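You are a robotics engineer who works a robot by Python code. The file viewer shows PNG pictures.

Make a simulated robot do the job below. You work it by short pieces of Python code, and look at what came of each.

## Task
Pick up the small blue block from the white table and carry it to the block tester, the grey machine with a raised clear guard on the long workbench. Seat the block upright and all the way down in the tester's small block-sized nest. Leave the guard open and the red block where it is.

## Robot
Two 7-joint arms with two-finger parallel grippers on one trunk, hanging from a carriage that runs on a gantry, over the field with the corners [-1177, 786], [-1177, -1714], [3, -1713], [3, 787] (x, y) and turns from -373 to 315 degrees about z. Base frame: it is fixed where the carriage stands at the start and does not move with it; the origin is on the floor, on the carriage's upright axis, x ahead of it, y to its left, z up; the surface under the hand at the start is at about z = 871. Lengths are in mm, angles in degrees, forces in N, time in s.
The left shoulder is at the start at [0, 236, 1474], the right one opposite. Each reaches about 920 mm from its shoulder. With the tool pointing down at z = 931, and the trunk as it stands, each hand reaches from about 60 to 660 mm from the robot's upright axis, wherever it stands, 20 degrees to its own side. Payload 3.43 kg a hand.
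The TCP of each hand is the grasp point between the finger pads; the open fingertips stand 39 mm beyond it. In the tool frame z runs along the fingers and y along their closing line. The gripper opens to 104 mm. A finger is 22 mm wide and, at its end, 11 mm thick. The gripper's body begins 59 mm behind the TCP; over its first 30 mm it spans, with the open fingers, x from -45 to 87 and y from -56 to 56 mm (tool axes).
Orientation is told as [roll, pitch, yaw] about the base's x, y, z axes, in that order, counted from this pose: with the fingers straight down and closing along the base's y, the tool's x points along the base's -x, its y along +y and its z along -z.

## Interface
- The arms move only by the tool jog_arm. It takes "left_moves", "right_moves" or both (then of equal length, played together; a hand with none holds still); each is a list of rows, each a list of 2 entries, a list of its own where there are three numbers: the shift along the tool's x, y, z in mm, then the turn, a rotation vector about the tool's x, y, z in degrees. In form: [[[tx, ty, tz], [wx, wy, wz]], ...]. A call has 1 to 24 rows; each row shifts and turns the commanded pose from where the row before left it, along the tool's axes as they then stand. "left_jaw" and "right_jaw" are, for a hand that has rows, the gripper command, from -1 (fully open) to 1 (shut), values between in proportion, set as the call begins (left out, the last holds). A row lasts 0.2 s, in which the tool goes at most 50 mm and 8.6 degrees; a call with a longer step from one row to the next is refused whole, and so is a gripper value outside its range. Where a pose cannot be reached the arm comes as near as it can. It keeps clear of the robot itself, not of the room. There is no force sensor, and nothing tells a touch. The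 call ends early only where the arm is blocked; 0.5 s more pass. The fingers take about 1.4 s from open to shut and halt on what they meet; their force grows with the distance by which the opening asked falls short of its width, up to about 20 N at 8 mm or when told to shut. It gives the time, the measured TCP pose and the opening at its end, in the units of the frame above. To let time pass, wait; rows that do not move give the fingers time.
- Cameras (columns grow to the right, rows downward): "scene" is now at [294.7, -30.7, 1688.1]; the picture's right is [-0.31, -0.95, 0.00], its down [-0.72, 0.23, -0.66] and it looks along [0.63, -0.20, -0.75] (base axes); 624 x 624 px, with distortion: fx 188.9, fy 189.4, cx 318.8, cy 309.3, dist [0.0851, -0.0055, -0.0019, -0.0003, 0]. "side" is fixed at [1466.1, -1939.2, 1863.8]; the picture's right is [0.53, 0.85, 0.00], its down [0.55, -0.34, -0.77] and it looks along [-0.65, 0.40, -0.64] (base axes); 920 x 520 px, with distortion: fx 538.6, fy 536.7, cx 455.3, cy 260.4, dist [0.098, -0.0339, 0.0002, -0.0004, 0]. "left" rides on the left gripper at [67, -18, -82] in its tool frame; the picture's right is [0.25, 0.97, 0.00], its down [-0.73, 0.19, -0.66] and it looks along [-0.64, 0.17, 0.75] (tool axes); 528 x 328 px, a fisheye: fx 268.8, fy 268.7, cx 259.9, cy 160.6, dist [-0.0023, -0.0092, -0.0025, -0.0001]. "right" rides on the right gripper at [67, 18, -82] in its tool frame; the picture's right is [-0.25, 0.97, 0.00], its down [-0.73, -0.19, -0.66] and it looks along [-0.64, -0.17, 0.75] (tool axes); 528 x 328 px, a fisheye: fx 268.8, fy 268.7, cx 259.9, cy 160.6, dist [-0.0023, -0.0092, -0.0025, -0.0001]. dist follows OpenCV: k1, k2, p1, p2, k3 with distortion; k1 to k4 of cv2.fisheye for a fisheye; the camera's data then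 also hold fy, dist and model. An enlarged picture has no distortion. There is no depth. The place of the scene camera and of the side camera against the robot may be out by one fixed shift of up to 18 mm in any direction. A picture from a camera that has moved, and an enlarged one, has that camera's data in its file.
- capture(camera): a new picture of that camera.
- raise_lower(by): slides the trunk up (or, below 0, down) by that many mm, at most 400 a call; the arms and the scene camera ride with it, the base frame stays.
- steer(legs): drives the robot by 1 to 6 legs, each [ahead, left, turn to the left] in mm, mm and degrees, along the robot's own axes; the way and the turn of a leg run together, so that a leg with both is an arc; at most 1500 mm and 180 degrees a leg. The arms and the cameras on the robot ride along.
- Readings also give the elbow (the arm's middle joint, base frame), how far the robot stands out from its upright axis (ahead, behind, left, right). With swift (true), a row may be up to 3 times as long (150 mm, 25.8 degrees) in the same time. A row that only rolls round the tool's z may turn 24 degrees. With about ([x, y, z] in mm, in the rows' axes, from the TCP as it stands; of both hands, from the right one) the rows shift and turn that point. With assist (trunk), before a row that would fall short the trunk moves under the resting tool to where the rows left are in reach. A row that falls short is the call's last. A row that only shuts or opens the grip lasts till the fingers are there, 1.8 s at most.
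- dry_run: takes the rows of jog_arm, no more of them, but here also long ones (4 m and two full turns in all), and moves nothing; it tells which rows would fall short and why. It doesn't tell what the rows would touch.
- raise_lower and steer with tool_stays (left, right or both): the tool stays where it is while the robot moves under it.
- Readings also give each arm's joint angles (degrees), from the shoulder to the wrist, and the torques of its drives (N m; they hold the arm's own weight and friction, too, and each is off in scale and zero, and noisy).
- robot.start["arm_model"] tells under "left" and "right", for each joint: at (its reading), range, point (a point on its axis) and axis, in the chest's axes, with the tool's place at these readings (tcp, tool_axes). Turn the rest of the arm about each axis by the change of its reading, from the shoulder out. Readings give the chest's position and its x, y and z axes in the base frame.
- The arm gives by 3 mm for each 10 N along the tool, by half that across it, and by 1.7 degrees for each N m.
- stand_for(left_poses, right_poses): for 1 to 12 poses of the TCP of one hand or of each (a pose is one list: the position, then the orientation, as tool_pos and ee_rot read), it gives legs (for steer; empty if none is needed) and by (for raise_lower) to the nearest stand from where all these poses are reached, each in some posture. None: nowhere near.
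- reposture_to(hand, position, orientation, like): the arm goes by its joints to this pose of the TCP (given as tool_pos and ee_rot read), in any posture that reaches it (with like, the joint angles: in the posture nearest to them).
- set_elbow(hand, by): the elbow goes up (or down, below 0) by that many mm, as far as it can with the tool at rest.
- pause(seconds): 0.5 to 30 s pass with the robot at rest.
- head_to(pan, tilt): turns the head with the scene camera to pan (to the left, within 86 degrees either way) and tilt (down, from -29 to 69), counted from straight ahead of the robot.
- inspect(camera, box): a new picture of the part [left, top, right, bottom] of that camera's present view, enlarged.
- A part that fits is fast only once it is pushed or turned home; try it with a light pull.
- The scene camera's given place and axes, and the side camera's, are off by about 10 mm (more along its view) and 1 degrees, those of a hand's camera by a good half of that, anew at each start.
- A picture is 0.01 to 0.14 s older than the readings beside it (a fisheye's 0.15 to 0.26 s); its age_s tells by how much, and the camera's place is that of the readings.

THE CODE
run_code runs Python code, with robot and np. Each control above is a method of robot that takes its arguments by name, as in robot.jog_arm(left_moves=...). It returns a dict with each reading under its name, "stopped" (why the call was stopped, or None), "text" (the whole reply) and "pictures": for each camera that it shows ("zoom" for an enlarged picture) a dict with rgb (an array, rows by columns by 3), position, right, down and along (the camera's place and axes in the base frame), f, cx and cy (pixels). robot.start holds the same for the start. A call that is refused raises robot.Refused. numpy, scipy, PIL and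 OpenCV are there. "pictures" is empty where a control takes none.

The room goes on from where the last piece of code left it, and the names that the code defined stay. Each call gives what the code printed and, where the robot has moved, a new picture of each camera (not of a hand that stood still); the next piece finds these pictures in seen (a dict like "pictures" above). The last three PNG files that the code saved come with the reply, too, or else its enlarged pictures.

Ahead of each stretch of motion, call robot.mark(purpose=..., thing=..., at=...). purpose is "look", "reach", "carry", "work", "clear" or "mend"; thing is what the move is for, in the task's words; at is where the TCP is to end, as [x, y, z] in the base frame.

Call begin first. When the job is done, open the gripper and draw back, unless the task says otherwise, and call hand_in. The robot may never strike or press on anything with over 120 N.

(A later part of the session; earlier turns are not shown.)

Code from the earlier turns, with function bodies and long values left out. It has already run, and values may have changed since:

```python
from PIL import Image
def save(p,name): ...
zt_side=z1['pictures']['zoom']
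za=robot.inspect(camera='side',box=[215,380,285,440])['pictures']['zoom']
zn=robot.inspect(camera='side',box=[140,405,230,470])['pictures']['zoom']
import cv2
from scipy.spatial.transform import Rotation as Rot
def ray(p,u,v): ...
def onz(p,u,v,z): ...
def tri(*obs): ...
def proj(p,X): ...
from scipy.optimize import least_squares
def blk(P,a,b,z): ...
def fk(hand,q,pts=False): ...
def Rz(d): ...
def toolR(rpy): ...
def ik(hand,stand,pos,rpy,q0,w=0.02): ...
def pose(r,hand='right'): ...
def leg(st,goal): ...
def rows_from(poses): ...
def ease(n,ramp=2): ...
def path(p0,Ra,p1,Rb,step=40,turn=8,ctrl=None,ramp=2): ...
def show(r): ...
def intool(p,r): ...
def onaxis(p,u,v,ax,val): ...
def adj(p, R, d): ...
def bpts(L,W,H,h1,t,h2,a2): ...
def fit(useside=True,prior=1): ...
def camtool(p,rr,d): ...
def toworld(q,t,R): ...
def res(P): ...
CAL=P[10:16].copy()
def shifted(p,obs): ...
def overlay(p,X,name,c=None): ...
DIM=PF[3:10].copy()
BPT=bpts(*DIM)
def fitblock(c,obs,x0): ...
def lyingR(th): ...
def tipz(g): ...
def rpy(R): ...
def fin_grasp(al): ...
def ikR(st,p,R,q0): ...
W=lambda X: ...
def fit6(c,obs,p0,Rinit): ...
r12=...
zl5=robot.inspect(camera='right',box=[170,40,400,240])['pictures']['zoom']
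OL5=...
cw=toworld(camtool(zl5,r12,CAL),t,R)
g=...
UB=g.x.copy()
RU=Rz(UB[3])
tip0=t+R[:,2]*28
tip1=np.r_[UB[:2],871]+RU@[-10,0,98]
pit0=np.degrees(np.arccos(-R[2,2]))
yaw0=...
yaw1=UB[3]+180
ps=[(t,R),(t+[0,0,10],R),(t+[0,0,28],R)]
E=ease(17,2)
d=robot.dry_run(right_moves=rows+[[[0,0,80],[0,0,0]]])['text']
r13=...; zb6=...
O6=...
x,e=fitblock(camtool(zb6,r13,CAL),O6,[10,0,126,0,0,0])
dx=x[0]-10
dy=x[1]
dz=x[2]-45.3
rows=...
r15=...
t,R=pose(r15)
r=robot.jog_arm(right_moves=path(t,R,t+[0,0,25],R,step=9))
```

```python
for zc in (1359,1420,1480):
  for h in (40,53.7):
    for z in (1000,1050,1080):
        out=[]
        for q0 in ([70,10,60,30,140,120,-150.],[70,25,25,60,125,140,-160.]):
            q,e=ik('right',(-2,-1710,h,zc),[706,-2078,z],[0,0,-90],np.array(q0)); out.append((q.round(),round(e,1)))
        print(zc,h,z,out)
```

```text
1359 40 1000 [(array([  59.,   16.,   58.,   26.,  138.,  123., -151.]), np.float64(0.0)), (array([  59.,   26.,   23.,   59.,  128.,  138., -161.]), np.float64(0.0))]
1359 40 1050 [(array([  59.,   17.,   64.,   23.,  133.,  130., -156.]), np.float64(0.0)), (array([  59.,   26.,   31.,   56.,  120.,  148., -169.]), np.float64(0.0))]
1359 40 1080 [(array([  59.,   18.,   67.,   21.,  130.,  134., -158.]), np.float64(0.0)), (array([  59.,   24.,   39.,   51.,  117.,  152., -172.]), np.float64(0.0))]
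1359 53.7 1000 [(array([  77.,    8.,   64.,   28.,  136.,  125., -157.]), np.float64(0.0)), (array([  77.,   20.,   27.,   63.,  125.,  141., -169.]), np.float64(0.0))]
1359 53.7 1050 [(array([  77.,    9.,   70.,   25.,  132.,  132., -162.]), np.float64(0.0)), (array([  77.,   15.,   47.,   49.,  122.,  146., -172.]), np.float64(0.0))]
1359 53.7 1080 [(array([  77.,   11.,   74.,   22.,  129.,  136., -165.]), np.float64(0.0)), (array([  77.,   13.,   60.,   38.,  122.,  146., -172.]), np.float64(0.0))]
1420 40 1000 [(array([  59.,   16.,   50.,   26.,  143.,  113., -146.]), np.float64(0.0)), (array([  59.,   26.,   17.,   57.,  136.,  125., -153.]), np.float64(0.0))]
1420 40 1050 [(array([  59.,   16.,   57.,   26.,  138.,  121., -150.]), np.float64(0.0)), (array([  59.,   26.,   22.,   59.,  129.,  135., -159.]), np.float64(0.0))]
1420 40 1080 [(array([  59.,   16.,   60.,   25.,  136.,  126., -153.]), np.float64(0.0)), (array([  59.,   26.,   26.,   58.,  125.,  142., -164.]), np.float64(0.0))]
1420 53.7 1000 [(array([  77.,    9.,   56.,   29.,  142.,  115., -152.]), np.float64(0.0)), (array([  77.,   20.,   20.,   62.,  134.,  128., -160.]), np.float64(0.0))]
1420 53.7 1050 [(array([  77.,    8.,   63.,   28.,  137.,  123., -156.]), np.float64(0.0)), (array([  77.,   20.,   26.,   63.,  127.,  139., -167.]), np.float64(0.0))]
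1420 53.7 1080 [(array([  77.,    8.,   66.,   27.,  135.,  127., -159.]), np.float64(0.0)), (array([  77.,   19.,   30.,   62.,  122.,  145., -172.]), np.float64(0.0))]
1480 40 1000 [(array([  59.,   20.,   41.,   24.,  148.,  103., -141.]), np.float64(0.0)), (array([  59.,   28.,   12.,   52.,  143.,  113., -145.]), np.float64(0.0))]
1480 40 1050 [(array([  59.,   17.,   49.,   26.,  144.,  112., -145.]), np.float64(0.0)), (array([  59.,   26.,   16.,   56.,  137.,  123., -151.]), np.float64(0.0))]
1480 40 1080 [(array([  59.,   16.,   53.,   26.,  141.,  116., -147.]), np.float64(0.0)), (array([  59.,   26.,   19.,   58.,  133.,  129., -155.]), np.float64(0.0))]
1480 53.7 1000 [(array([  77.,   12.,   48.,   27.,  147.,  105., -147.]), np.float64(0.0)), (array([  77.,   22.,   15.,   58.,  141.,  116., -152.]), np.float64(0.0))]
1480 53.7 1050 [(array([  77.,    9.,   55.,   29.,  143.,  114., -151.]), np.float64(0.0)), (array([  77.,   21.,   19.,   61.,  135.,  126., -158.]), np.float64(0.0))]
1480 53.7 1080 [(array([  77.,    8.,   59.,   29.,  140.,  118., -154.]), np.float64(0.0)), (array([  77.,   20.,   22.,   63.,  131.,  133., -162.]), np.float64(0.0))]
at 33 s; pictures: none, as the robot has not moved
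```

```python
robot.mark(purpose='carry',thing='small blue block',at=[706,-2076,1000])
r=robot.raise_lower(by=110); show(r)
if 25<r['right_finger_gap']<29:
    t,R=pose(r)
    rows=path(t,R,[720,-380,1065],toolR([0,0,172]),step=30,turn=8)
    d=robot.dry_run(right_moves=rows)['text']; print(len(rows),d)
    if d.startswith('every'):
        r=robot.jog_arm(right_moves=rows); show(r)
r17=r
zg4=robot.inspect(camera='right',box=[170,10,320,130])['pictures']['zoom']
```

```text
stopped None {'t': 35.3, 'right_tool_pos': [742.1, -276.0, 1051.6], 'right_ee_rot': [0.0, 0.0, 71.7], 'right_finger_gap': 27.3, 'right_joint angles': [36.2, 22.2, 23.9, 54.3, 136.1, 125.1, 81.7], 'right_joint torques': [-0.25, 19.75, 19.57, 10.23, -0.05, 0.12, -0.15], 'robot x, y, heading': [-3.4, -310.6, 53.7], 'chest position': [-3.2, -308.9, 1470.6]}
15 every row is in reach
stopped None {'t': 38.6, 'right_tool_pos': [719.8, -381.2, 1065.1], 'right_ee_rot': [-0.1, 0.0, 172.2], 'right_finger_gap': 27.3, 'right_joint angles': [46.3, 5.8, 42.5, 55.2, 133.0, 130.1, -32.0], 'right_joint torques': [-0.61, 16.79, 19.76, 9.85, 0.01, 0.08, -0.12], 'robot x, y, heading': [-3.4, -310.6, 53.7], 'chest position': [-3.3, -308.9, 1470.6]}
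at 39 s; pictures: scene, right, left, side, 086_zoom.png
```

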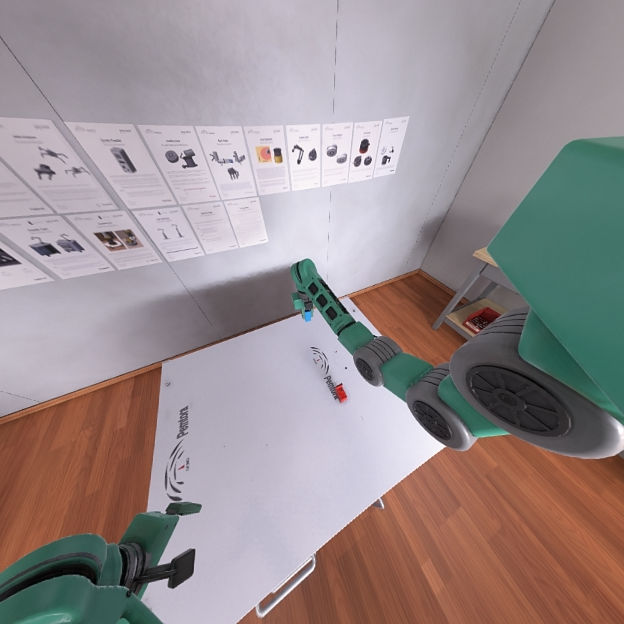

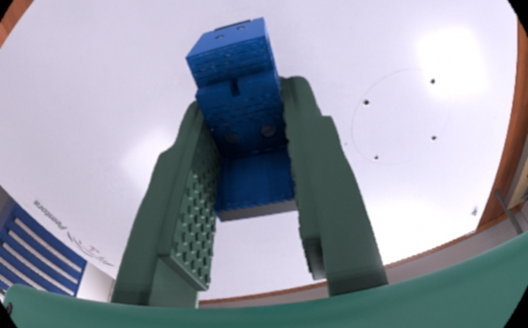

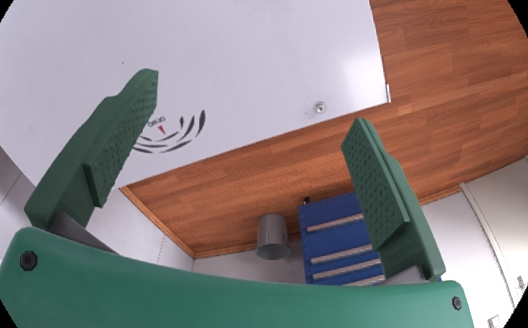

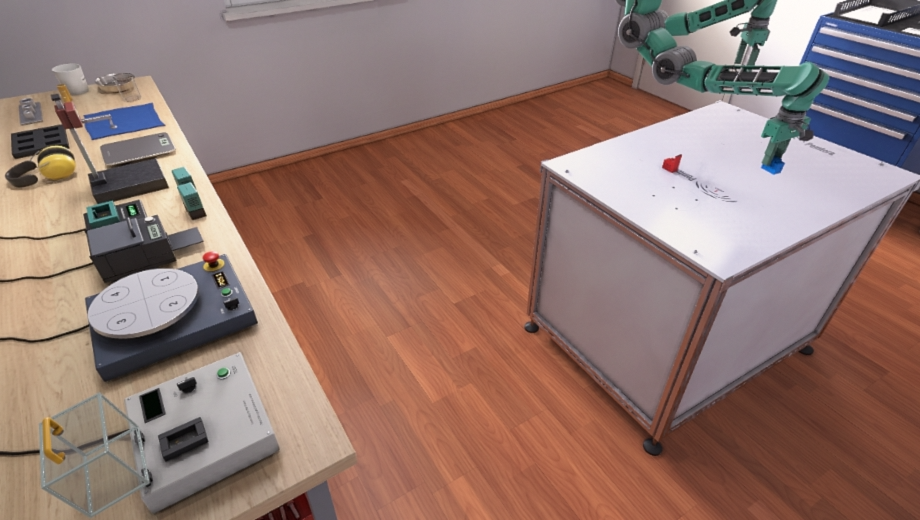

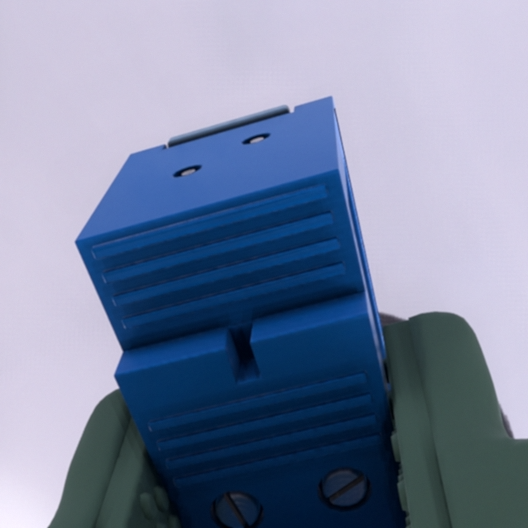

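```python
st=r17['robot x, y, heading']; L=leg(st,(-5,-1708,st[2])); print(L)
robot.mark(purpose='carry',thing='small blue block',at=[706,-2076,1000])
r=robot.steer(legs=[L]); print(r['text']); r18=r
```

```text
[-1127.151402700155, -825.9897308024315, 0.0]
t: 45.6
left_tool_pos: [252.0, -1316.2, 1122.4]
left_ee_rot: [-0.1, -0.1, 53.3]
left_finger_gap: 104.1
left_joint angles: [-23.7, 19.1, 11.4, 86.9, 108.3, 161.2, 132.0]
left_joint torques: [0.41, 17.64, 13.52, 11.35, 0.03, -0.02, 0.08]
left_elbow: [-53.4, -1489.2, 1198.4]
right_tool_pos: [712.0, -1788.3, 1065.7]
right_ee_rot: [-0.1, 0.0, 171.9]
right_finger_gap: 27.3
right_joint angles: [46.3, 5.9, 42.4, 55.1, 133.0, 130.1, -31.9]
right_joint torques: [-0.23, 17.21, 19.65, 10.13, 0.07, 0.05, -0.07]
right_elbow: [343.2, -1833.3, 1227.6]
trunk travel left (down, up): [-483.0, 157.0]
robot x, y, heading: [-5.0, -1711.7, 53.1]
stands out: [539.0, 100.0, 329.0, 717.0]
chest position: [-10.0, -1712.9, 1470.1]
chest axes: [[0.5974, 0.8019, -0.0001], [-0.8019, 0.5974, -0.0001], [0.0, 0.0001, 1.0]]
head pan, tilt: [-80.0, 48.0]
at 46 s; pictures: scene, right, left, side
```

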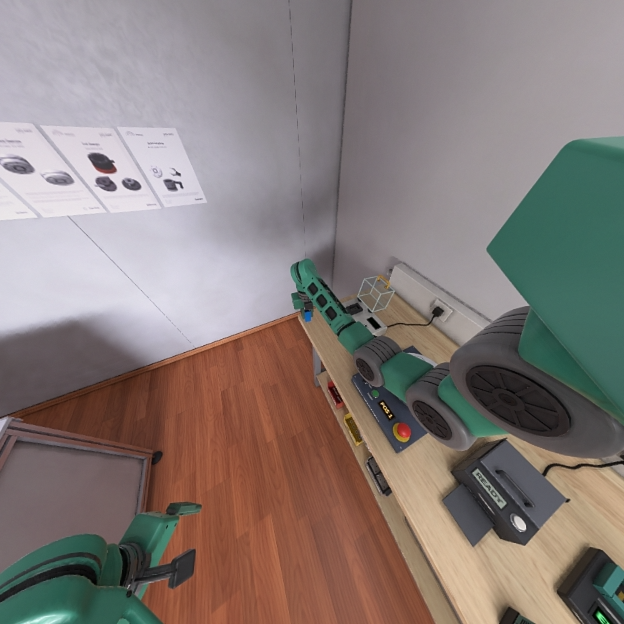

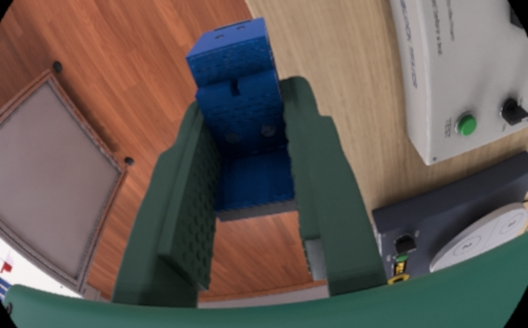

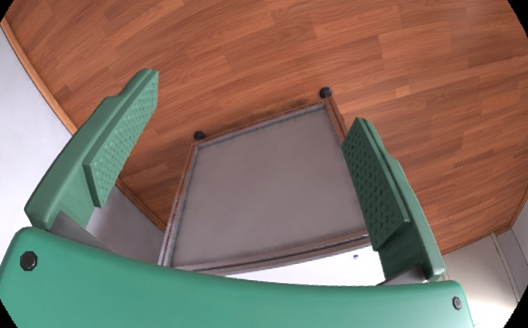

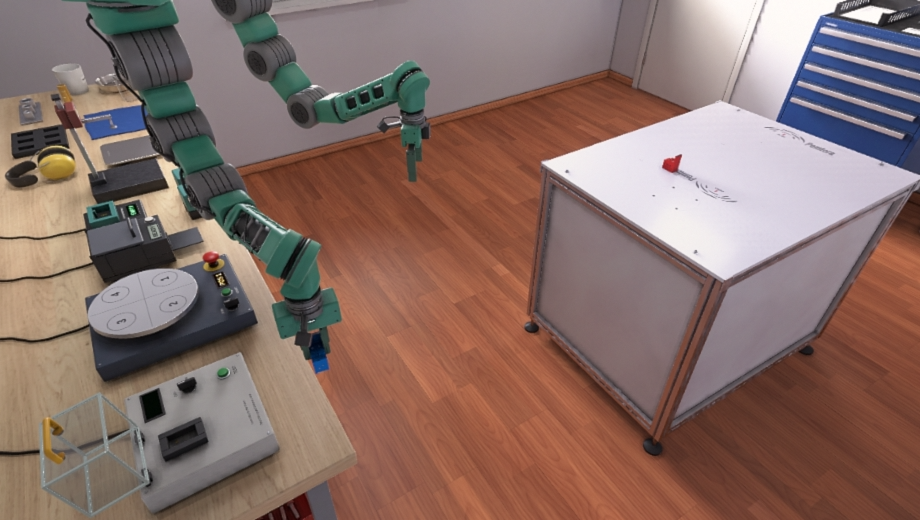

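```python
zh_s=robot.inspect(camera='side',box=[275,325,365,385])['pictures']['zoom']
zt_c=robot.inspect(camera='scene',box=[290,262,400,345])['pictures']['zoom']
zt_r=robot.inspect(camera='right',box=[390,20,528,180])['pictures']['zoom']
```

```text
at 46 s; pictures: 090_zoom.png, 091_zoom.png, 092_zoom.png
```

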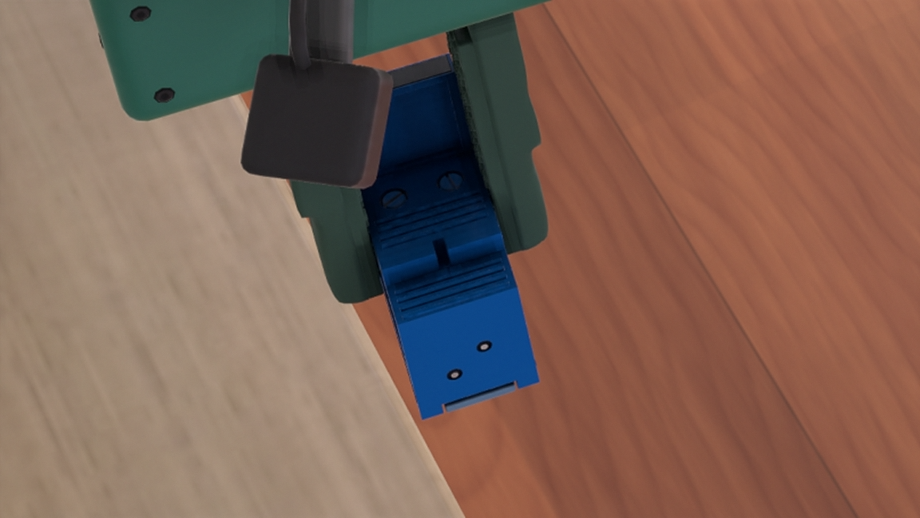

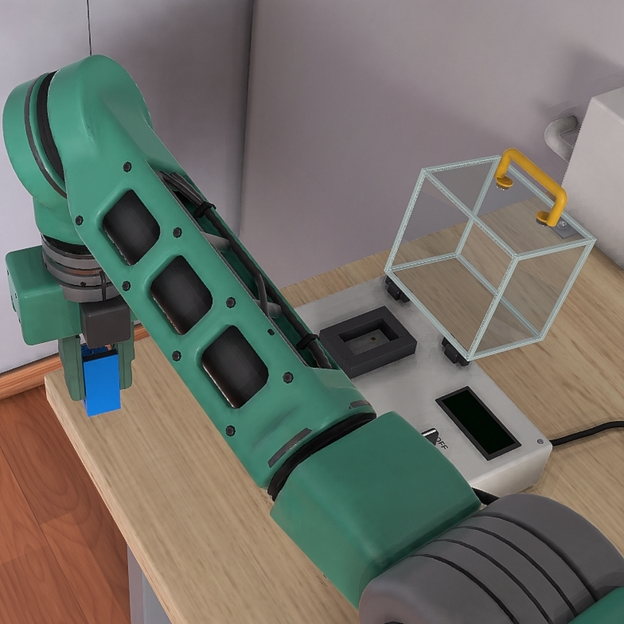

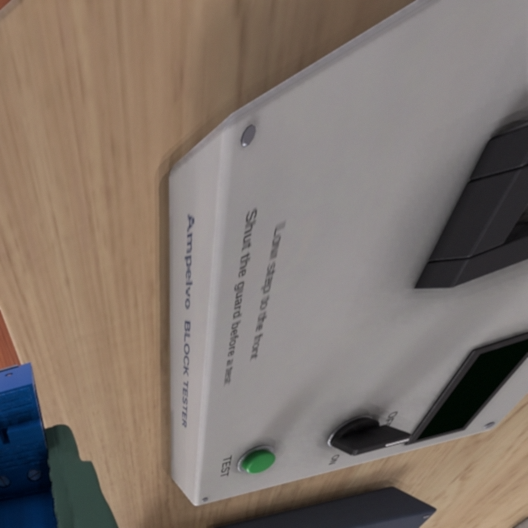

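```python
zg5=robot.inspect(camera='right',box=[170,100,320,240])['pictures']['zoom']
OH=[('C',332,96),('D',130,153),('ll',338,170),('lo',75,241),('mo',115,376),('ml',372,312)]
c=camtool(zg4,r17,CAL)
RB0=np.diag([1.,-1,-1])
g=least_squares(lambda x: np.concatenate([proj(c,x[:3]+Rz(x[3])@RB0@np.array(BPT[n]))[0]-[u,v] for n,u,v in OH[:5]]),[10,0,45,0]); print(g.x,g.fun)
HB=g.x.copy()
t,R=pose(r18); bw=lambda n: t+R@(HB[:3]+Rz(HB[3])@RB0@np.array(BPT[n]))
def shift2(p,obs,s0):
    g=least_squares(lambda s: np.r_[np.concatenate([proj(adj(p,np.eye(3),np.r_[s,0,0,0]),bw(n))[0]-[u,v] for n,u,v in obs]),(s-s0)*0.05],s0); print(g.x,np.abs(g.fun).max()); return np.r_[g.x,0,0,0]
ss=shift2(zh_s,[('C',421,419),('D',539,381),('ll',397,324),('lo',517,287),('fbo',449,54)],np.array([-8.,0,16]))
sc=shift2(zt_c,[('A',88,417),('B',121,408)],np.array([0.,9,12]))
I=np.eye(3); cr=toworld(camtool(zt_r,r18,CAL),t,R)
Sn=adj(zn,I,ss); St=adj(zt_side,I,ss); Sa=adj(za,I,ss); Cc=adj(zt_c,I,sc)
print('screw front +x',tri((cr,248,135),(Sa,616,454)))
print('screw front -x',tri((cr,205,499),(St,661,50)))
print('screw back -x',tri((cr,490,425),(St,367,170),(Cc,540,441)))
print('nest back -x',tri((Sn,254,238),(Cc,417,341)))
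print('nest back +x',tri((Sn,294,405),(Cc,384,305)))
print('nest front -x',tri((Sn,570,100),(Cc,351,365)))
print('nest front +x',tri((Sn,619,258),(Cc,320,328)))
print('guard top +x',tri((St,311,315),(Cc,421,169)),'-x',tri((St,289,152),(Cc,516,256)))
print('guard hinge',tri((St,427,405),(Cc,385,271)),tri((St,393,251),(Cc,470,360)))
```

```text
[ 9.94  0.07 44.03  0.4 ] [-0.28 -0.13 -0.07  0.84  0.85 -0.25  0.18  0.63 -0.83 -0.95]
[-15.66  13.51   5.29] 1.221435649052978
[1.68 9.14 8.71] 0.34904844000436697
screw front +x (array([  774.66, -1919.64,   960.32]), [0.8, 0.8])
screw front -x (array([  554.33, -1919.91,   961.48]), [1.2, 1.2])
screw back -x (array([  552.74, -2121.71,   959.85]), [2.5, 2.0, 1.4])
nest back -x (array([  683.16, -2085.66,   973.55]), [0.7, 0.7])
nest back +x (array([  733.72, -2085.14,   973.8 ]), [1.1, 1.1])
nest front -x (array([  684.45, -2014.97,   975.57]), [0.1, 0.1])
nest front +x (array([  734.48, -2014.73,   975.36]), [0.1, 0.1])
guard top +x (array([  772.22, -2131.27,  1089.78]), [2.5, 2.5]) -x (array([  645.58, -2131.27,  1090.31]), [0.4, 0.4])
guard hinge (array([  771.42, -2112.03,   973.07]), [0.9, 0.9]) (array([  644.62, -2114.36,   971.71]), [0.3, 0.3])
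at 46 s; pictures: 093_zoom.png
```

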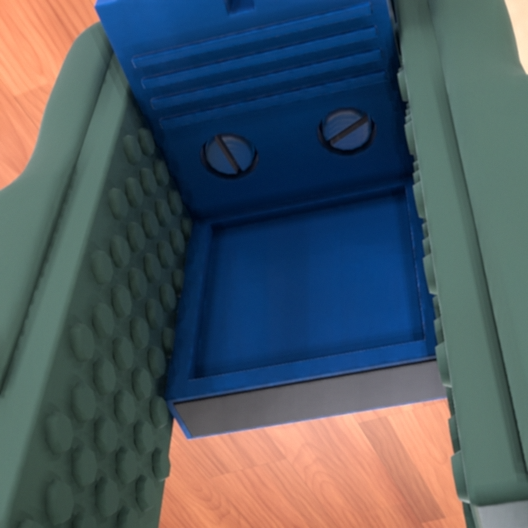

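```python
t,R=pose(r18)
rows=path(t,R,[709,-2060,1045],toolR([0,0,270]),step=30,turn=8,ctrl=[710,-1960,1066])
d=robot.dry_run(right_moves=rows+[[[0,0,42],[0,0,0]]])['text']; print(len(rows),d)
if d.startswith('every'):
    robot.mark(purpose='carry',thing='small blue block',at=[709,-2060,1004])
    r=robot.jog_arm(right_moves=rows); show(r); r19=r
    zn1=robot.inspect(camera='right',box=[150,0,350,130])['pictures']['zoom']
    zns1=robot.inspect(camera='side',box=[125,385,235,470])['pictures']['zoom']
```

```text
15 every row is in reach
stopped None {'t': 49.0, 'right_tool_pos': [708.8, -2059.9, 1045.2], 'right_ee_rot': [0.0, 0.1, -90.1], 'right_finger_gap': 27.3, 'right_joint angles': [74.6, 11.4, 47.9, 36.2, 140.4, 117.8, -150.8], 'right_joint torques': [-0.19, 18.87, 20.2, 10.25, 0.05, -0.01, -0.13], 'robot x, y, heading': [-5.0, -1712.1, 53.1], 'chest position': [-10.0, -1713.2, 1470.1]}
at 49 s; pictures: scene, right, side, 096_zoom.png, 097_zoom.png
```

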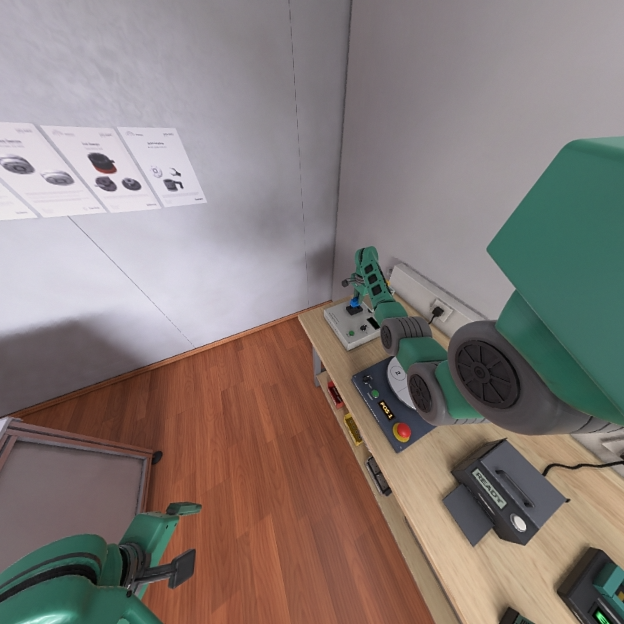

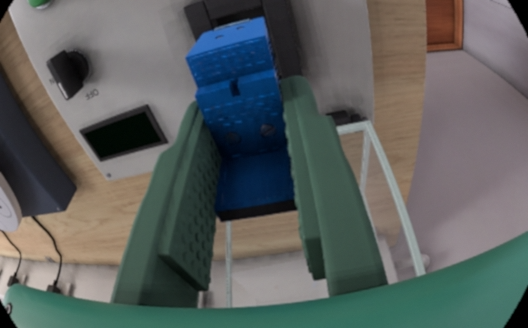

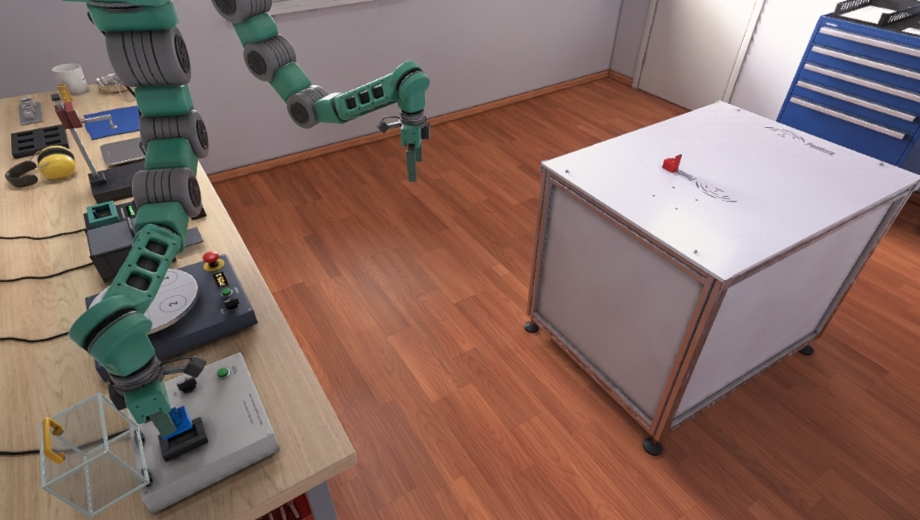

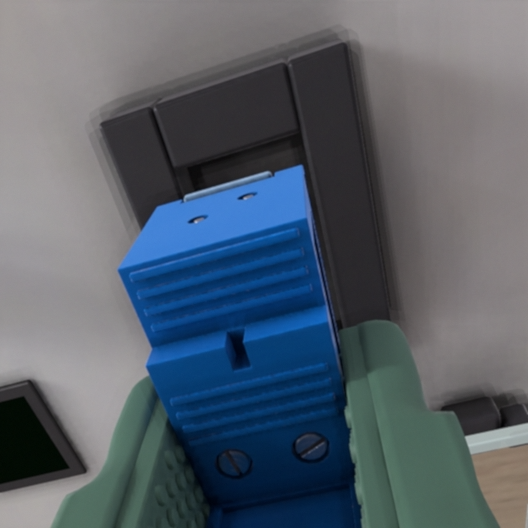

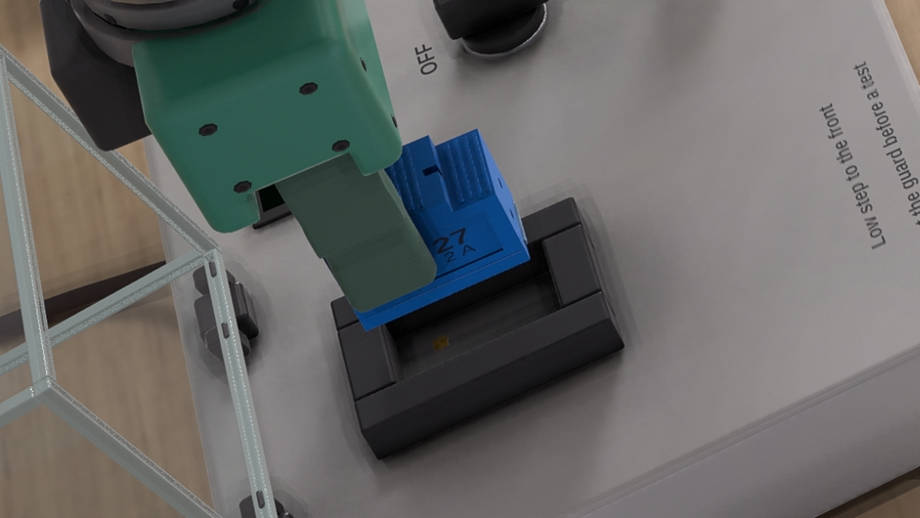

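```python
def bright(p,name,gam=0.55,sc=2,box=None):
    im=(255*(p['rgb']/255.)**gam).astype(np.uint8)
    if box: im=im[box[1]:box[3],box[0]:box[2]]
    Image.fromarray(cv2.resize(im,None,fx=sc,fy=sc,interpolation=cv2.INTER_CUBIC)).save(name)
zn1b=robot.inspect(camera='right',box=[178,0,308,80])['pictures']['zoom']
zns1b=robot.inspect(camera='side',box=[150,402,215,464])['pictures']['zoom']
znc1=robot.inspect(camera='scene',box=[338,290,368,320])['pictures']['zoom']
bright(zn1b,'a.png'); bright(zns1b,'b.png',sc=2,box=[200,0,720,518]); bright(znc1,'c.png',sc=1.5)
```

```text
at 49 s; pictures: a.png, b.png, c.png
```

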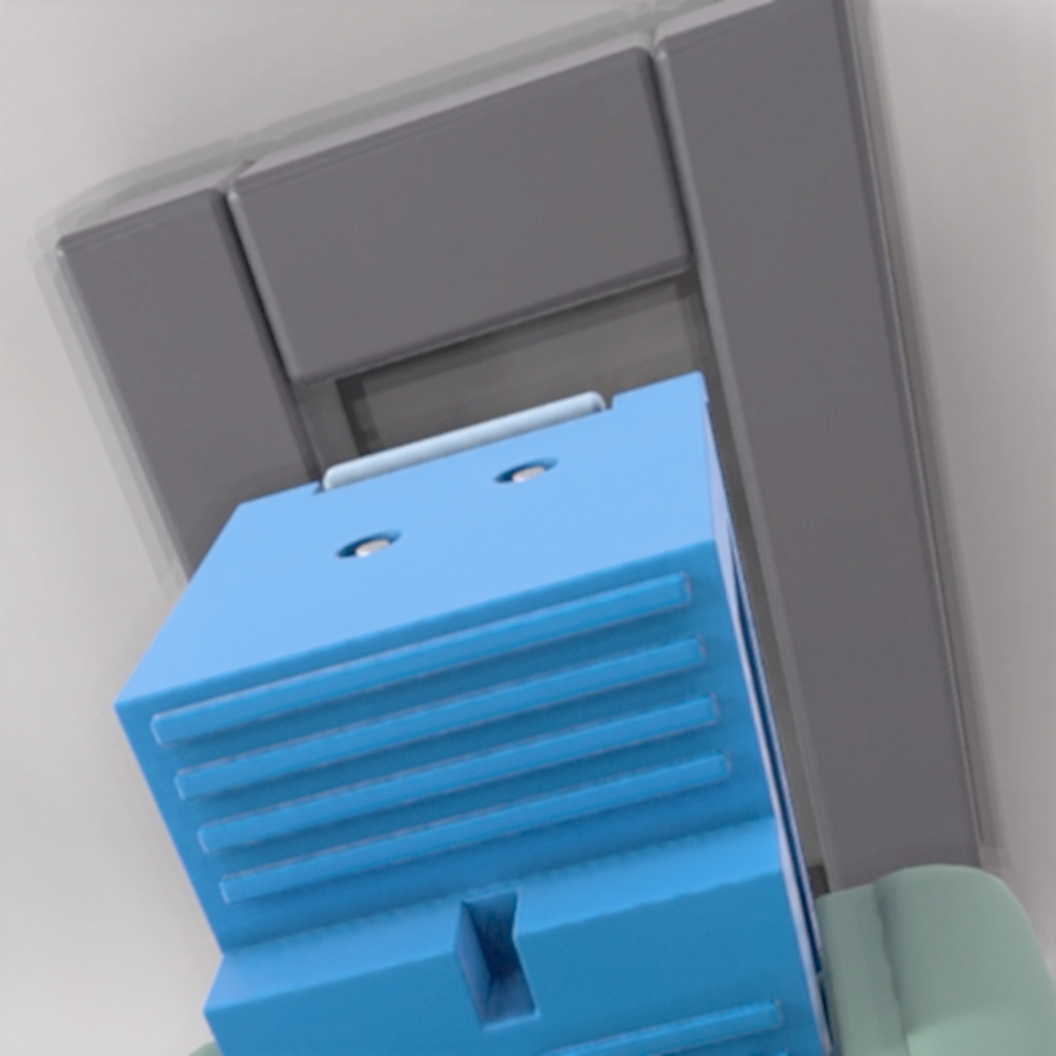

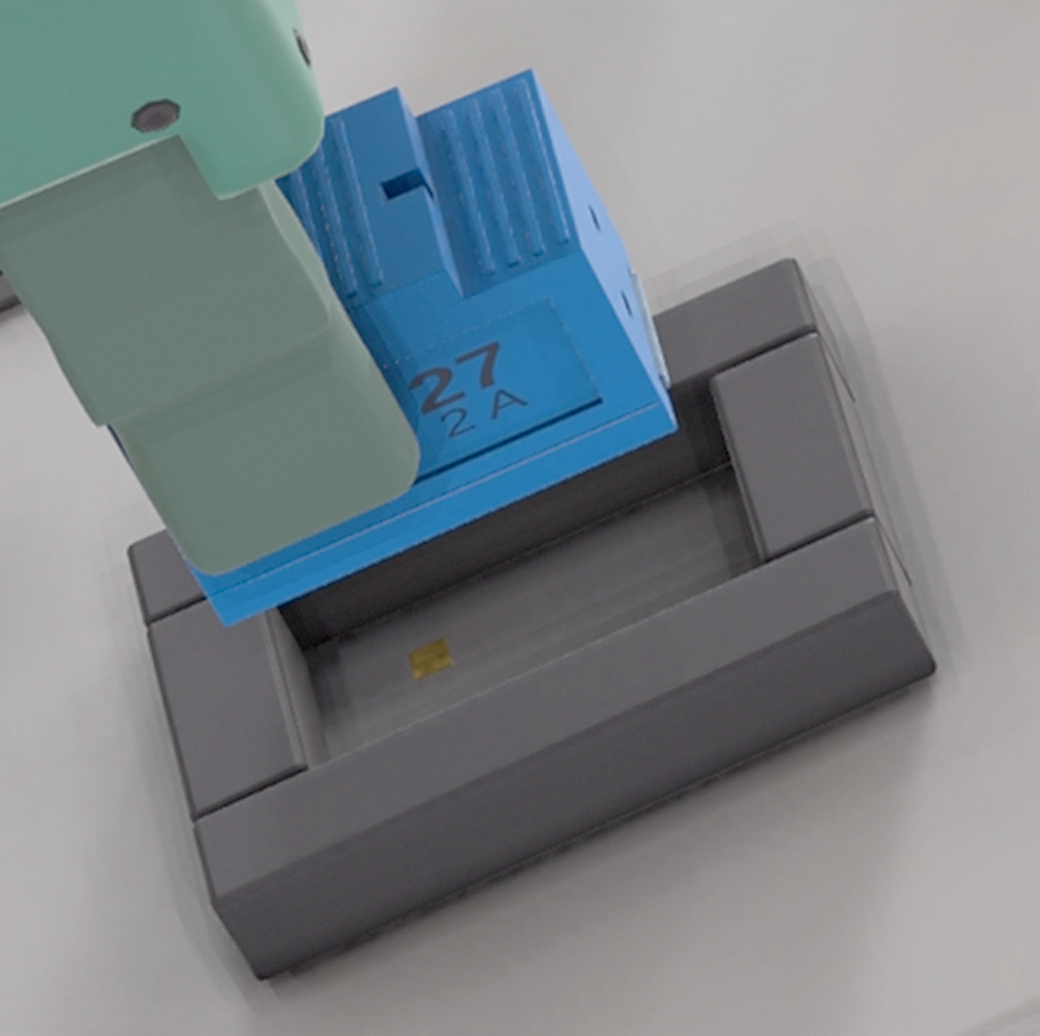

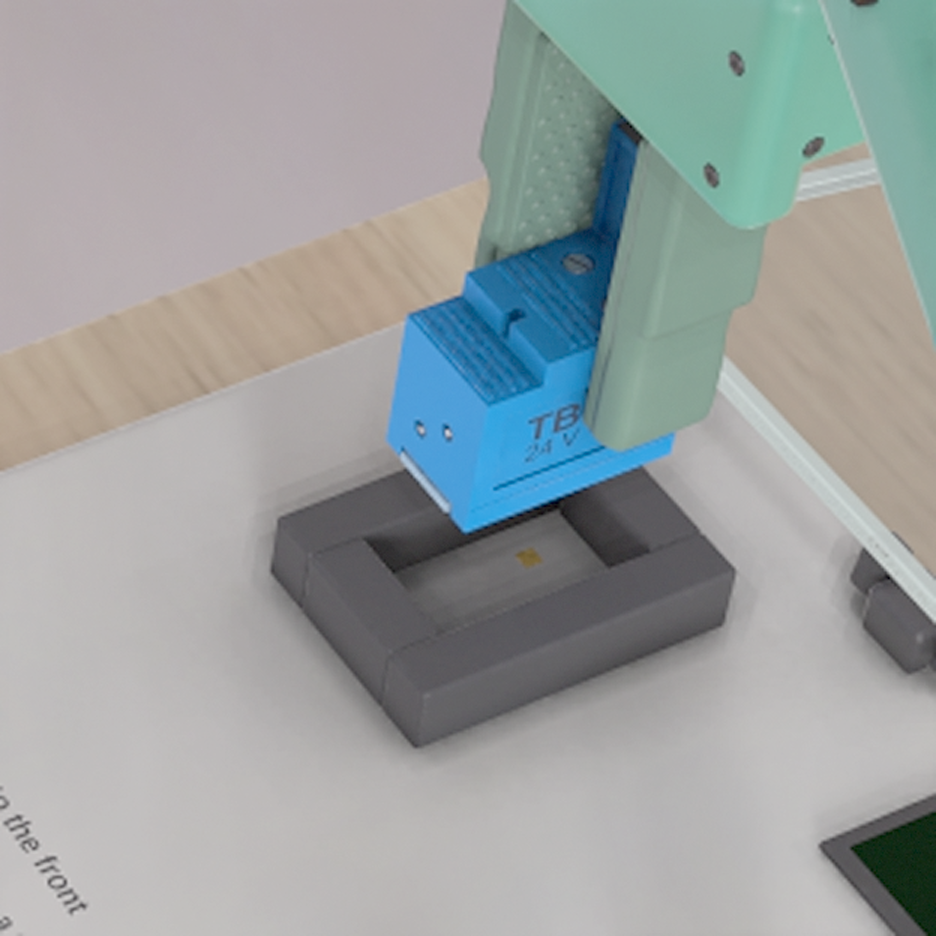

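```python
def npts(Li,Wi,w,D):
    o={}
    for fa,sa in(('f',1),('k',-1)):
        for fb,sb in(('p',1),('m',-1)):
            o['i'+fa+fb]=(sa*Li/2,sb*Wi/2,0); o['o'+fa+fb]=(sa*(Li/2+w),sb*(Wi/2+w),0); o['s'+fa+fb]=(sa*(Li/2+w),sb*Wi/2,0)
            o['b'+fa+fb]=(sa*(Li/2+w),sb*(Wi/2+w),-D); o['g'+fa+fb]=(sa*Li/2,sb*Wi/2,-D)
    return o
def conv(obs,sc,off=(0,0)): return [(n,off[0]+(u+.5)/sc-.5,off[1]+(v+.5)/sc-.5) for n,u,v in obs]
oh=conv([('C',701,372),('D',239,505),('ll',714,540),('lo',116,703),('mo',205,1011),('ml',781,868),('ifm',693,268),('ifp',293,386),('ofp',56,243),('sfp',226,193),('sfm',655,50)],2)
os_=conv([('C',677,428),('B',224,626),('lo',531,68),('mo',397,87),('ofp',795,258),('ofm',897,591),('okm',216,900),('okp',127,548),('ifp',711,377),('ifm',762,564),('ikm',307,769),('sfp',818,332),('sfm',874,515),('skp',147,624),('skm',193,820),('bfm',936,670),('bkm',262,980),('gkp',303,650)],2,(200,0))
oc=conv([('D',465,532),('C',388,441),('A',670,456),('lo',489,404),('ll',409,315),('mo',546,364),('ml',469,271),('ofp',423,695),('ofm',278,520),('okp',735,571),('ifm',364,540),('ifp',437,633),('ikp',648,553),('bfp',416,747),('bkp',725,622),('bfm',271,571)],1.5)
def joint(rr,views,h0,verbose=True,ND=None):
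    t,R=pose(rr)
    def rs(P):
        Rb_=Rot.from_rotvec(np.radians(P[3:6])).as_matrix()@RB0; ob=P[:3]
        Rn=Rot.from_rotvec(np.radians(P[9:12])).as_matrix()@RB0; on=P[6:9]
        N=npts(*P[12:16]); B=bpts(*(DIM+np.r_[P[16:18],0,P[18],0,P[19],P[20]])); r=[]
        for i,(kind,p,obs,sig) in enumerate(views):
            d=P[21+6*i:27+6*i]
            if kind=='hand': c=adj(camtool(p,rr,CAL),I,d); r+=list(d[:3]/0.3)+list(d[3:]/0.2)
            else: c=intool(adj(p,I,(ss if kind=='side' else sc)+d),rr); r+=list(d[:3]/10)+list(d[3:]/0.8)
            for n,u,v in obs:
                X=ob+Rb_@np.array(B[n]) if n in B else on+Rn@np.array(N[n])
                r+=list((proj(c,X)[0]-[u,v])/sig)
        r+=list(P[3:5]/0.4)+list(P[9:11]/0.3)+list(P[16:21]/0.4)
        if ND is not None: r+=list((P[12:16]-ND)/0.1)
        return np.array(r)
    g=least_squares(rs,np.r_[HB[:3],0,0,0,10,0,44+h0,0,0,0,48,28,11,16,np.zeros(5+6*len(views))]); P=g.x
    C=np.linalg.inv(g.jac.T@g.jac); e=np.zeros((3,len(P))); e[:,6:9]=I; e[:,:3]=-I
    if verbose: print('block',P[:6],'\nnest',P[6:12],'dims',P[12:16],'blockdims',DIM[:2]+P[16:18],'\nnest-block',P[6:9]-P[:3],'+-',np.sqrt(np.diag(e@C@e.T)),'rot',P[9:12]-P[3:6],'maxres',np.abs(g.fun).max())
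    return P
J1=joint(r19,[('hand',zn1b,oh,1.5),('side',zns1b,os_,1.2),('scene',znc1,oc,1.5)],25)
_=joint(r19,[('hand',zn1b,oh,1.5),('side',zns1b,os_,1.2)],25)
_=joint(r19,[('side',zns1b,os_,1.2),('scene',znc1,oc,1.5)],25)
```

```text
block [10.48  0.02 43.6   0.17  0.02  0.39] 
nest [10.82  0.12 70.07 -0.02 -0.3  -0.05] dims [47.45 27.71 11.45 14.82] blockdims [45.96 26.59] 
nest-block [ 0.35  0.1  26.47] +- [0.16 0.18 0.34] rot [-0.2  -0.32 -0.45] maxres 2.175033907769451
block [10.07  0.05 44.14 -0.    0.    0.33] 
nest [10.44  0.22 70.36 -0.12 -0.21 -0.05] dims [47.53 27.87 11.44 14.95] blockdims [46.07 26.83] 
nest-block [ 0.37  0.17 26.22] +- [0.18 0.25 0.52] rot [-0.11 -0.21 -0.37] maxres 1.577909358538174
block [12.98  6.95 34.74  0.18  0.17  0.44] 
nest [13.64  7.1  61.2  -0.01 -0.11 -0.15] dims [47.26 27.35 11.47 14.76] blockdims [45.69 26.53] 
nest-block [ 0.65  0.15 26.46] +- [0.24 0.29 0.44] rot [-0.19 -0.28 -0.59] maxres 1.916381611820725
at 49 s; pictures: none, as the robot has not moved
```

```python
rows=path(np.zeros(3),I,[0.3,0.15,23.3],Rot.from_euler('z',-0.4,degrees=True).as_matrix(),step=9)
robot.mark(purpose='carry',thing='small blue block',at=[709,-2060,1004])
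r=robot.jog_arm(right_moves=rows); show(r); r20=r
zn2b=robot.inspect(camera='right',box=[165,0,315,90])['pictures']['zoom']
zns2b=robot.inspect(camera='side',box=[150,402,215,464])['pictures']['zoom']
znc2=robot.inspect(camera='scene',box=[338,290,368,320])['pictures']['zoom']
bright(zn2b,'a.png'); bright(zns2b,'b.png',sc=2,box=[200,0,720,518]); bright(znc2,'c.png',sc=1.5)
```

```text
stopped None {'t': 50.2, 'right_tool_pos': [709.4, -2059.2, 1023.2], 'right_ee_rot': [-0.1, 0.0, -89.6], 'right_finger_gap': 27.3, 'right_joint angles': [74.4, 12.4, 44.8, 35.6, 142.5, 113.8, -149.0], 'right_joint torques': [0.1, 19.3, 20.25, 10.16, 0.12, -0.09, -0.05], 'robot x, y, heading': [-5.0, -1712.1, 53.1], 'chest position': [-10.0, -1713.2, 1470.1]}
at 50 s; pictures: scene, right, side, a.png, b.png, c.png
```

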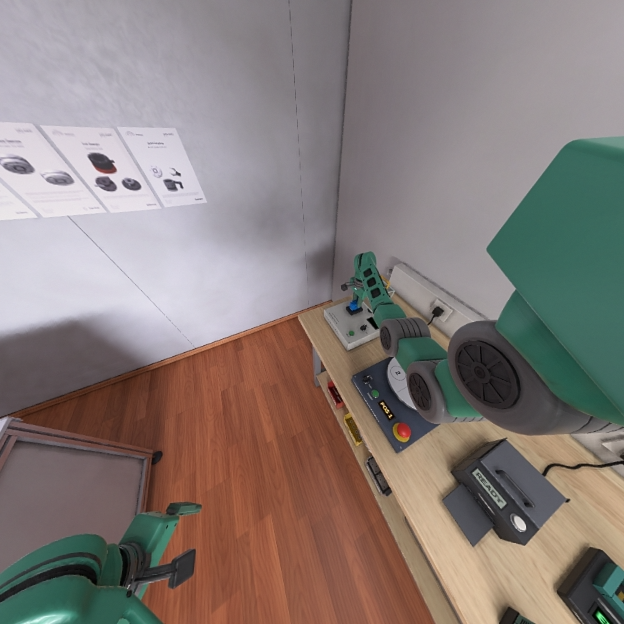

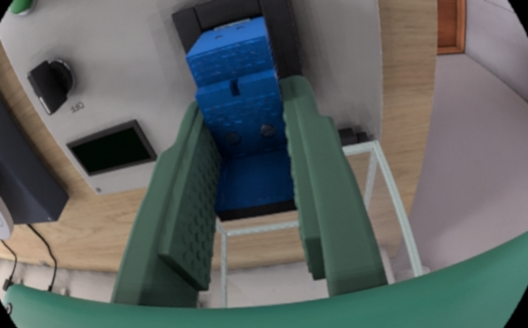

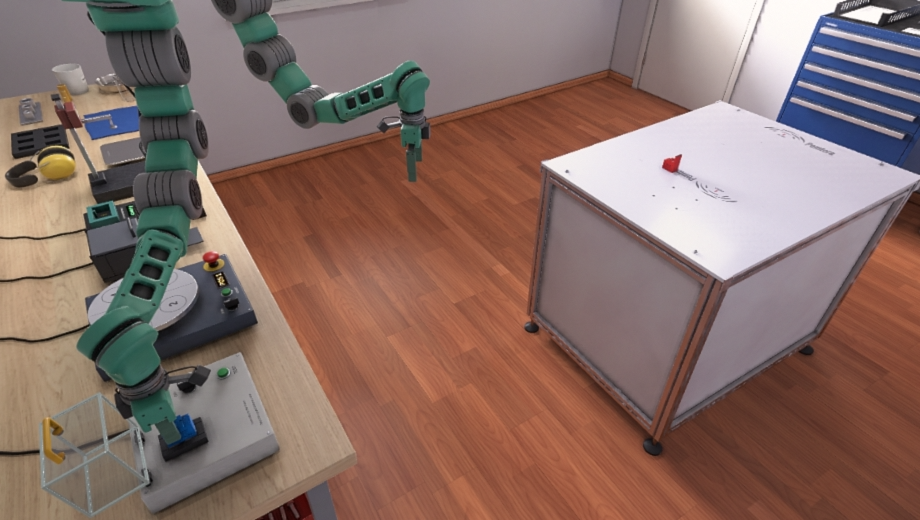

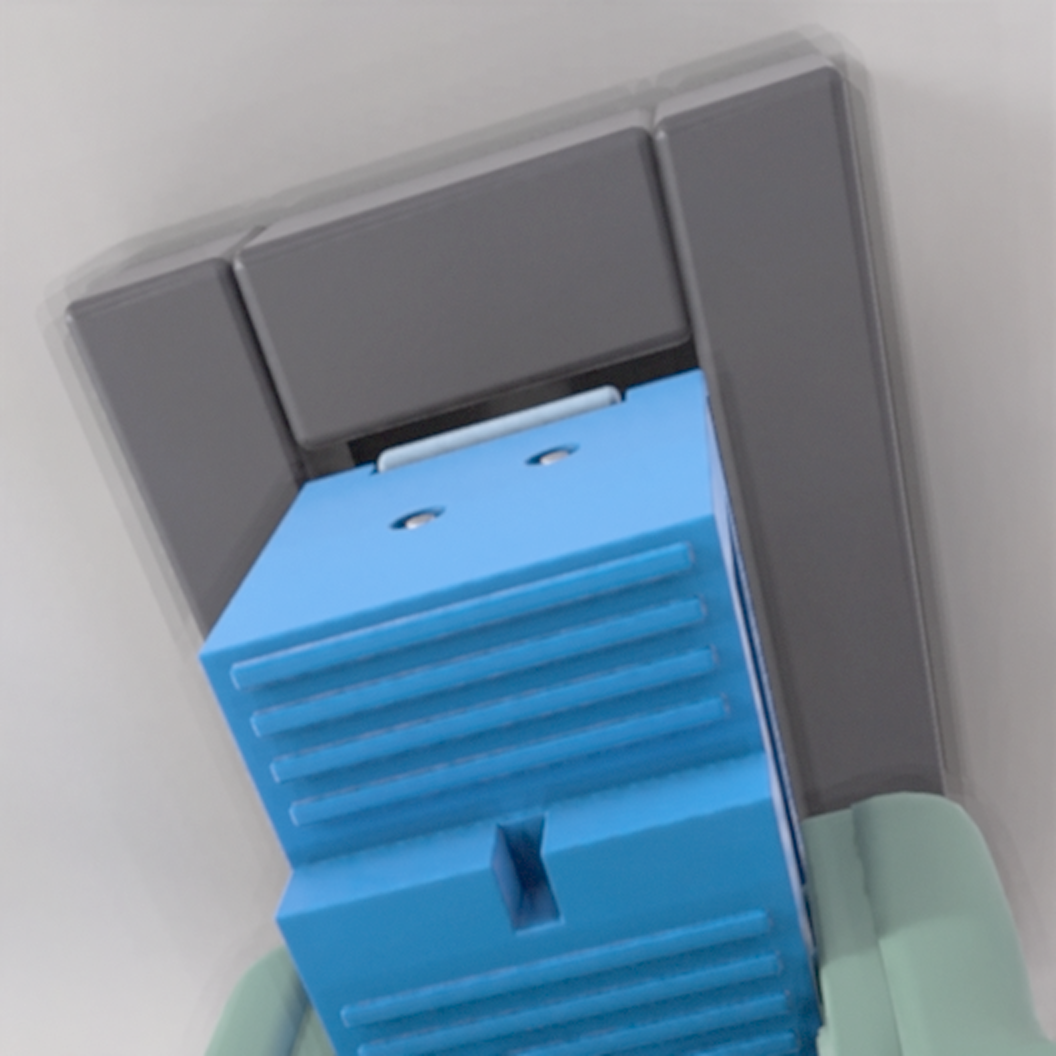

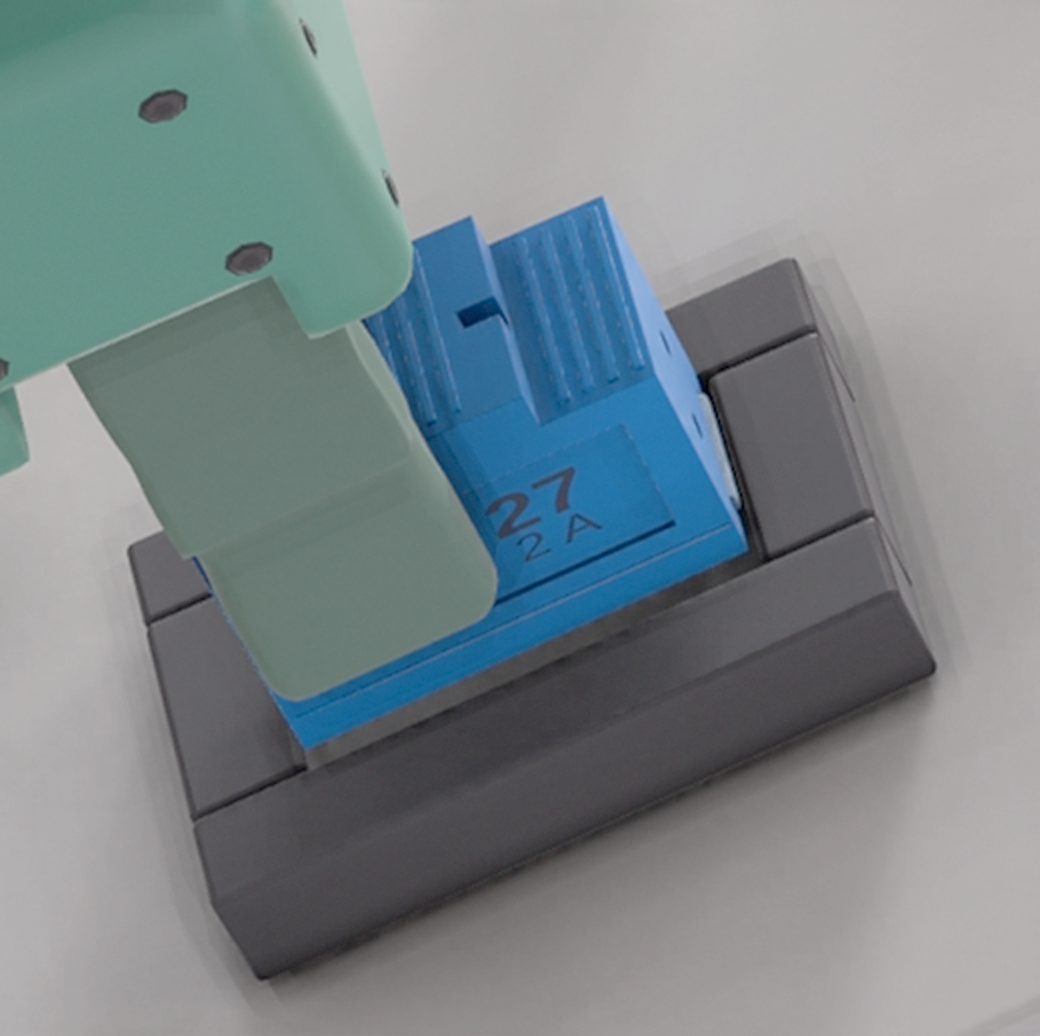

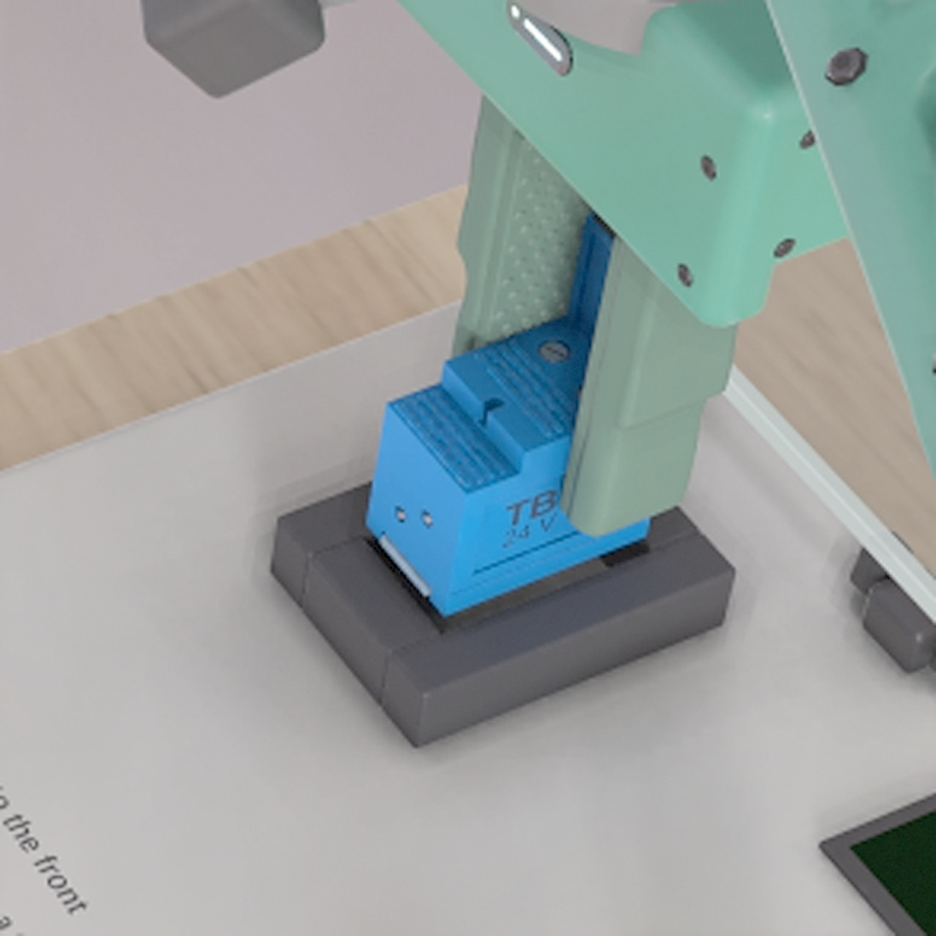

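```python
oh2=conv([('C',701,368),('D',305,483),('ll',714,513),('lo',200,654),('mo',276,917),('ml',771,796),('ifm',691,340),('ifp',300,451),('ofp',65,309),('ofm',843,64),('sfp',230,259),('sfm',654,127)],2)
os2=conv([('C',748,548),('B',306,750),('lo',602,196),('mo',471,215)],2,(200,0))+os_[4:-1]
oc2=conv([('D',445,617),('C',366,525),('A',647,538),('lo',468,491),('ll',388,405),('mo',523,453),('ml',445,360),('ofp',423,695),('ofm',278,520),('okp',735,571),('ifp',437,633),('ikp',648,553),('bfp',416,747),('bkp',725,622),('bfm',271,571)],1.5)
J2=joint(r20,[('hand',zn2b,oh2,1.5),('side',zns2b,os2,1.2),('scene',znc2,oc2,1.5)],3)
_=joint(r20,[('hand',zn2b,oh2,1.5),('side',zns2b,os2,1.2)],3)
```

```text
block [10.44 -0.26 43.78  0.21  0.2   0.39] 
nest [10.51 -0.64 47.29 -0.1  -0.05  0.56] dims [47.54 27.42 11.47 14.98] blockdims [45.78 26.7 ] 
nest-block [ 0.07 -0.38  3.51] +- [0.13 0.16 0.26] rot [-0.32 -0.26  0.17] maxres 1.9120932353553524
block [10.25 -0.12 44.04  0.05  0.17  0.27] 
nest [10.36 -0.46 47.45 -0.07 -0.    0.5 ] dims [47.71 27.42 11.45 15.41] blockdims [45.84 26.84] 
nest-block [ 0.11 -0.34  3.41] +- [0.14 0.23 0.39] rot [-0.12 -0.17  0.23] maxres 1.9505972015850073
at 50 s; pictures: none, as the robot has not moved
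```

```python
rows=[[[0.05,-0.35,1.0],[0,0,0.15]],[[0,0,2.0],[0,0,0]],[[0,0,2.5],[0,0,0]],[[0,0,2.5],[0,0,0]]]
robot.mark(purpose='carry',thing='small blue block',at=[709,-2059,1004])
r=robot.jog_arm(right_moves=rows); show(r); r21=r
zn3b=robot.inspect(camera='right',box=[165,0,315,90])['pictures']['zoom']
zns3b=robot.inspect(camera='side',box=[150,402,215,464])['pictures']['zoom']
bright(zn3b,'a.png'); bright(zns3b,'b.png',sc=2,box=[200,0,720,518])
```

```text
stopped None {'t': 51.2, 'right_tool_pos': [711.6, -2059.8, 1021.8], 'right_ee_rot': [0.0, 0.0, -89.6], 'right_finger_gap': 27.3, 'right_joint angles': [74.5, 12.9, 44.1, 35.4, 143.0, 113.0, -148.7], 'right_joint torques': [0.82, 15.26, 15.3, 6.98, -0.12, -0.6, 0.01], 'robot x, y, heading': [-5.0, -1712.0, 53.1], 'chest position': [-9.7, -1713.3, 1470.3]}
at 51 s; pictures: scene, side, a.png, b.png
```

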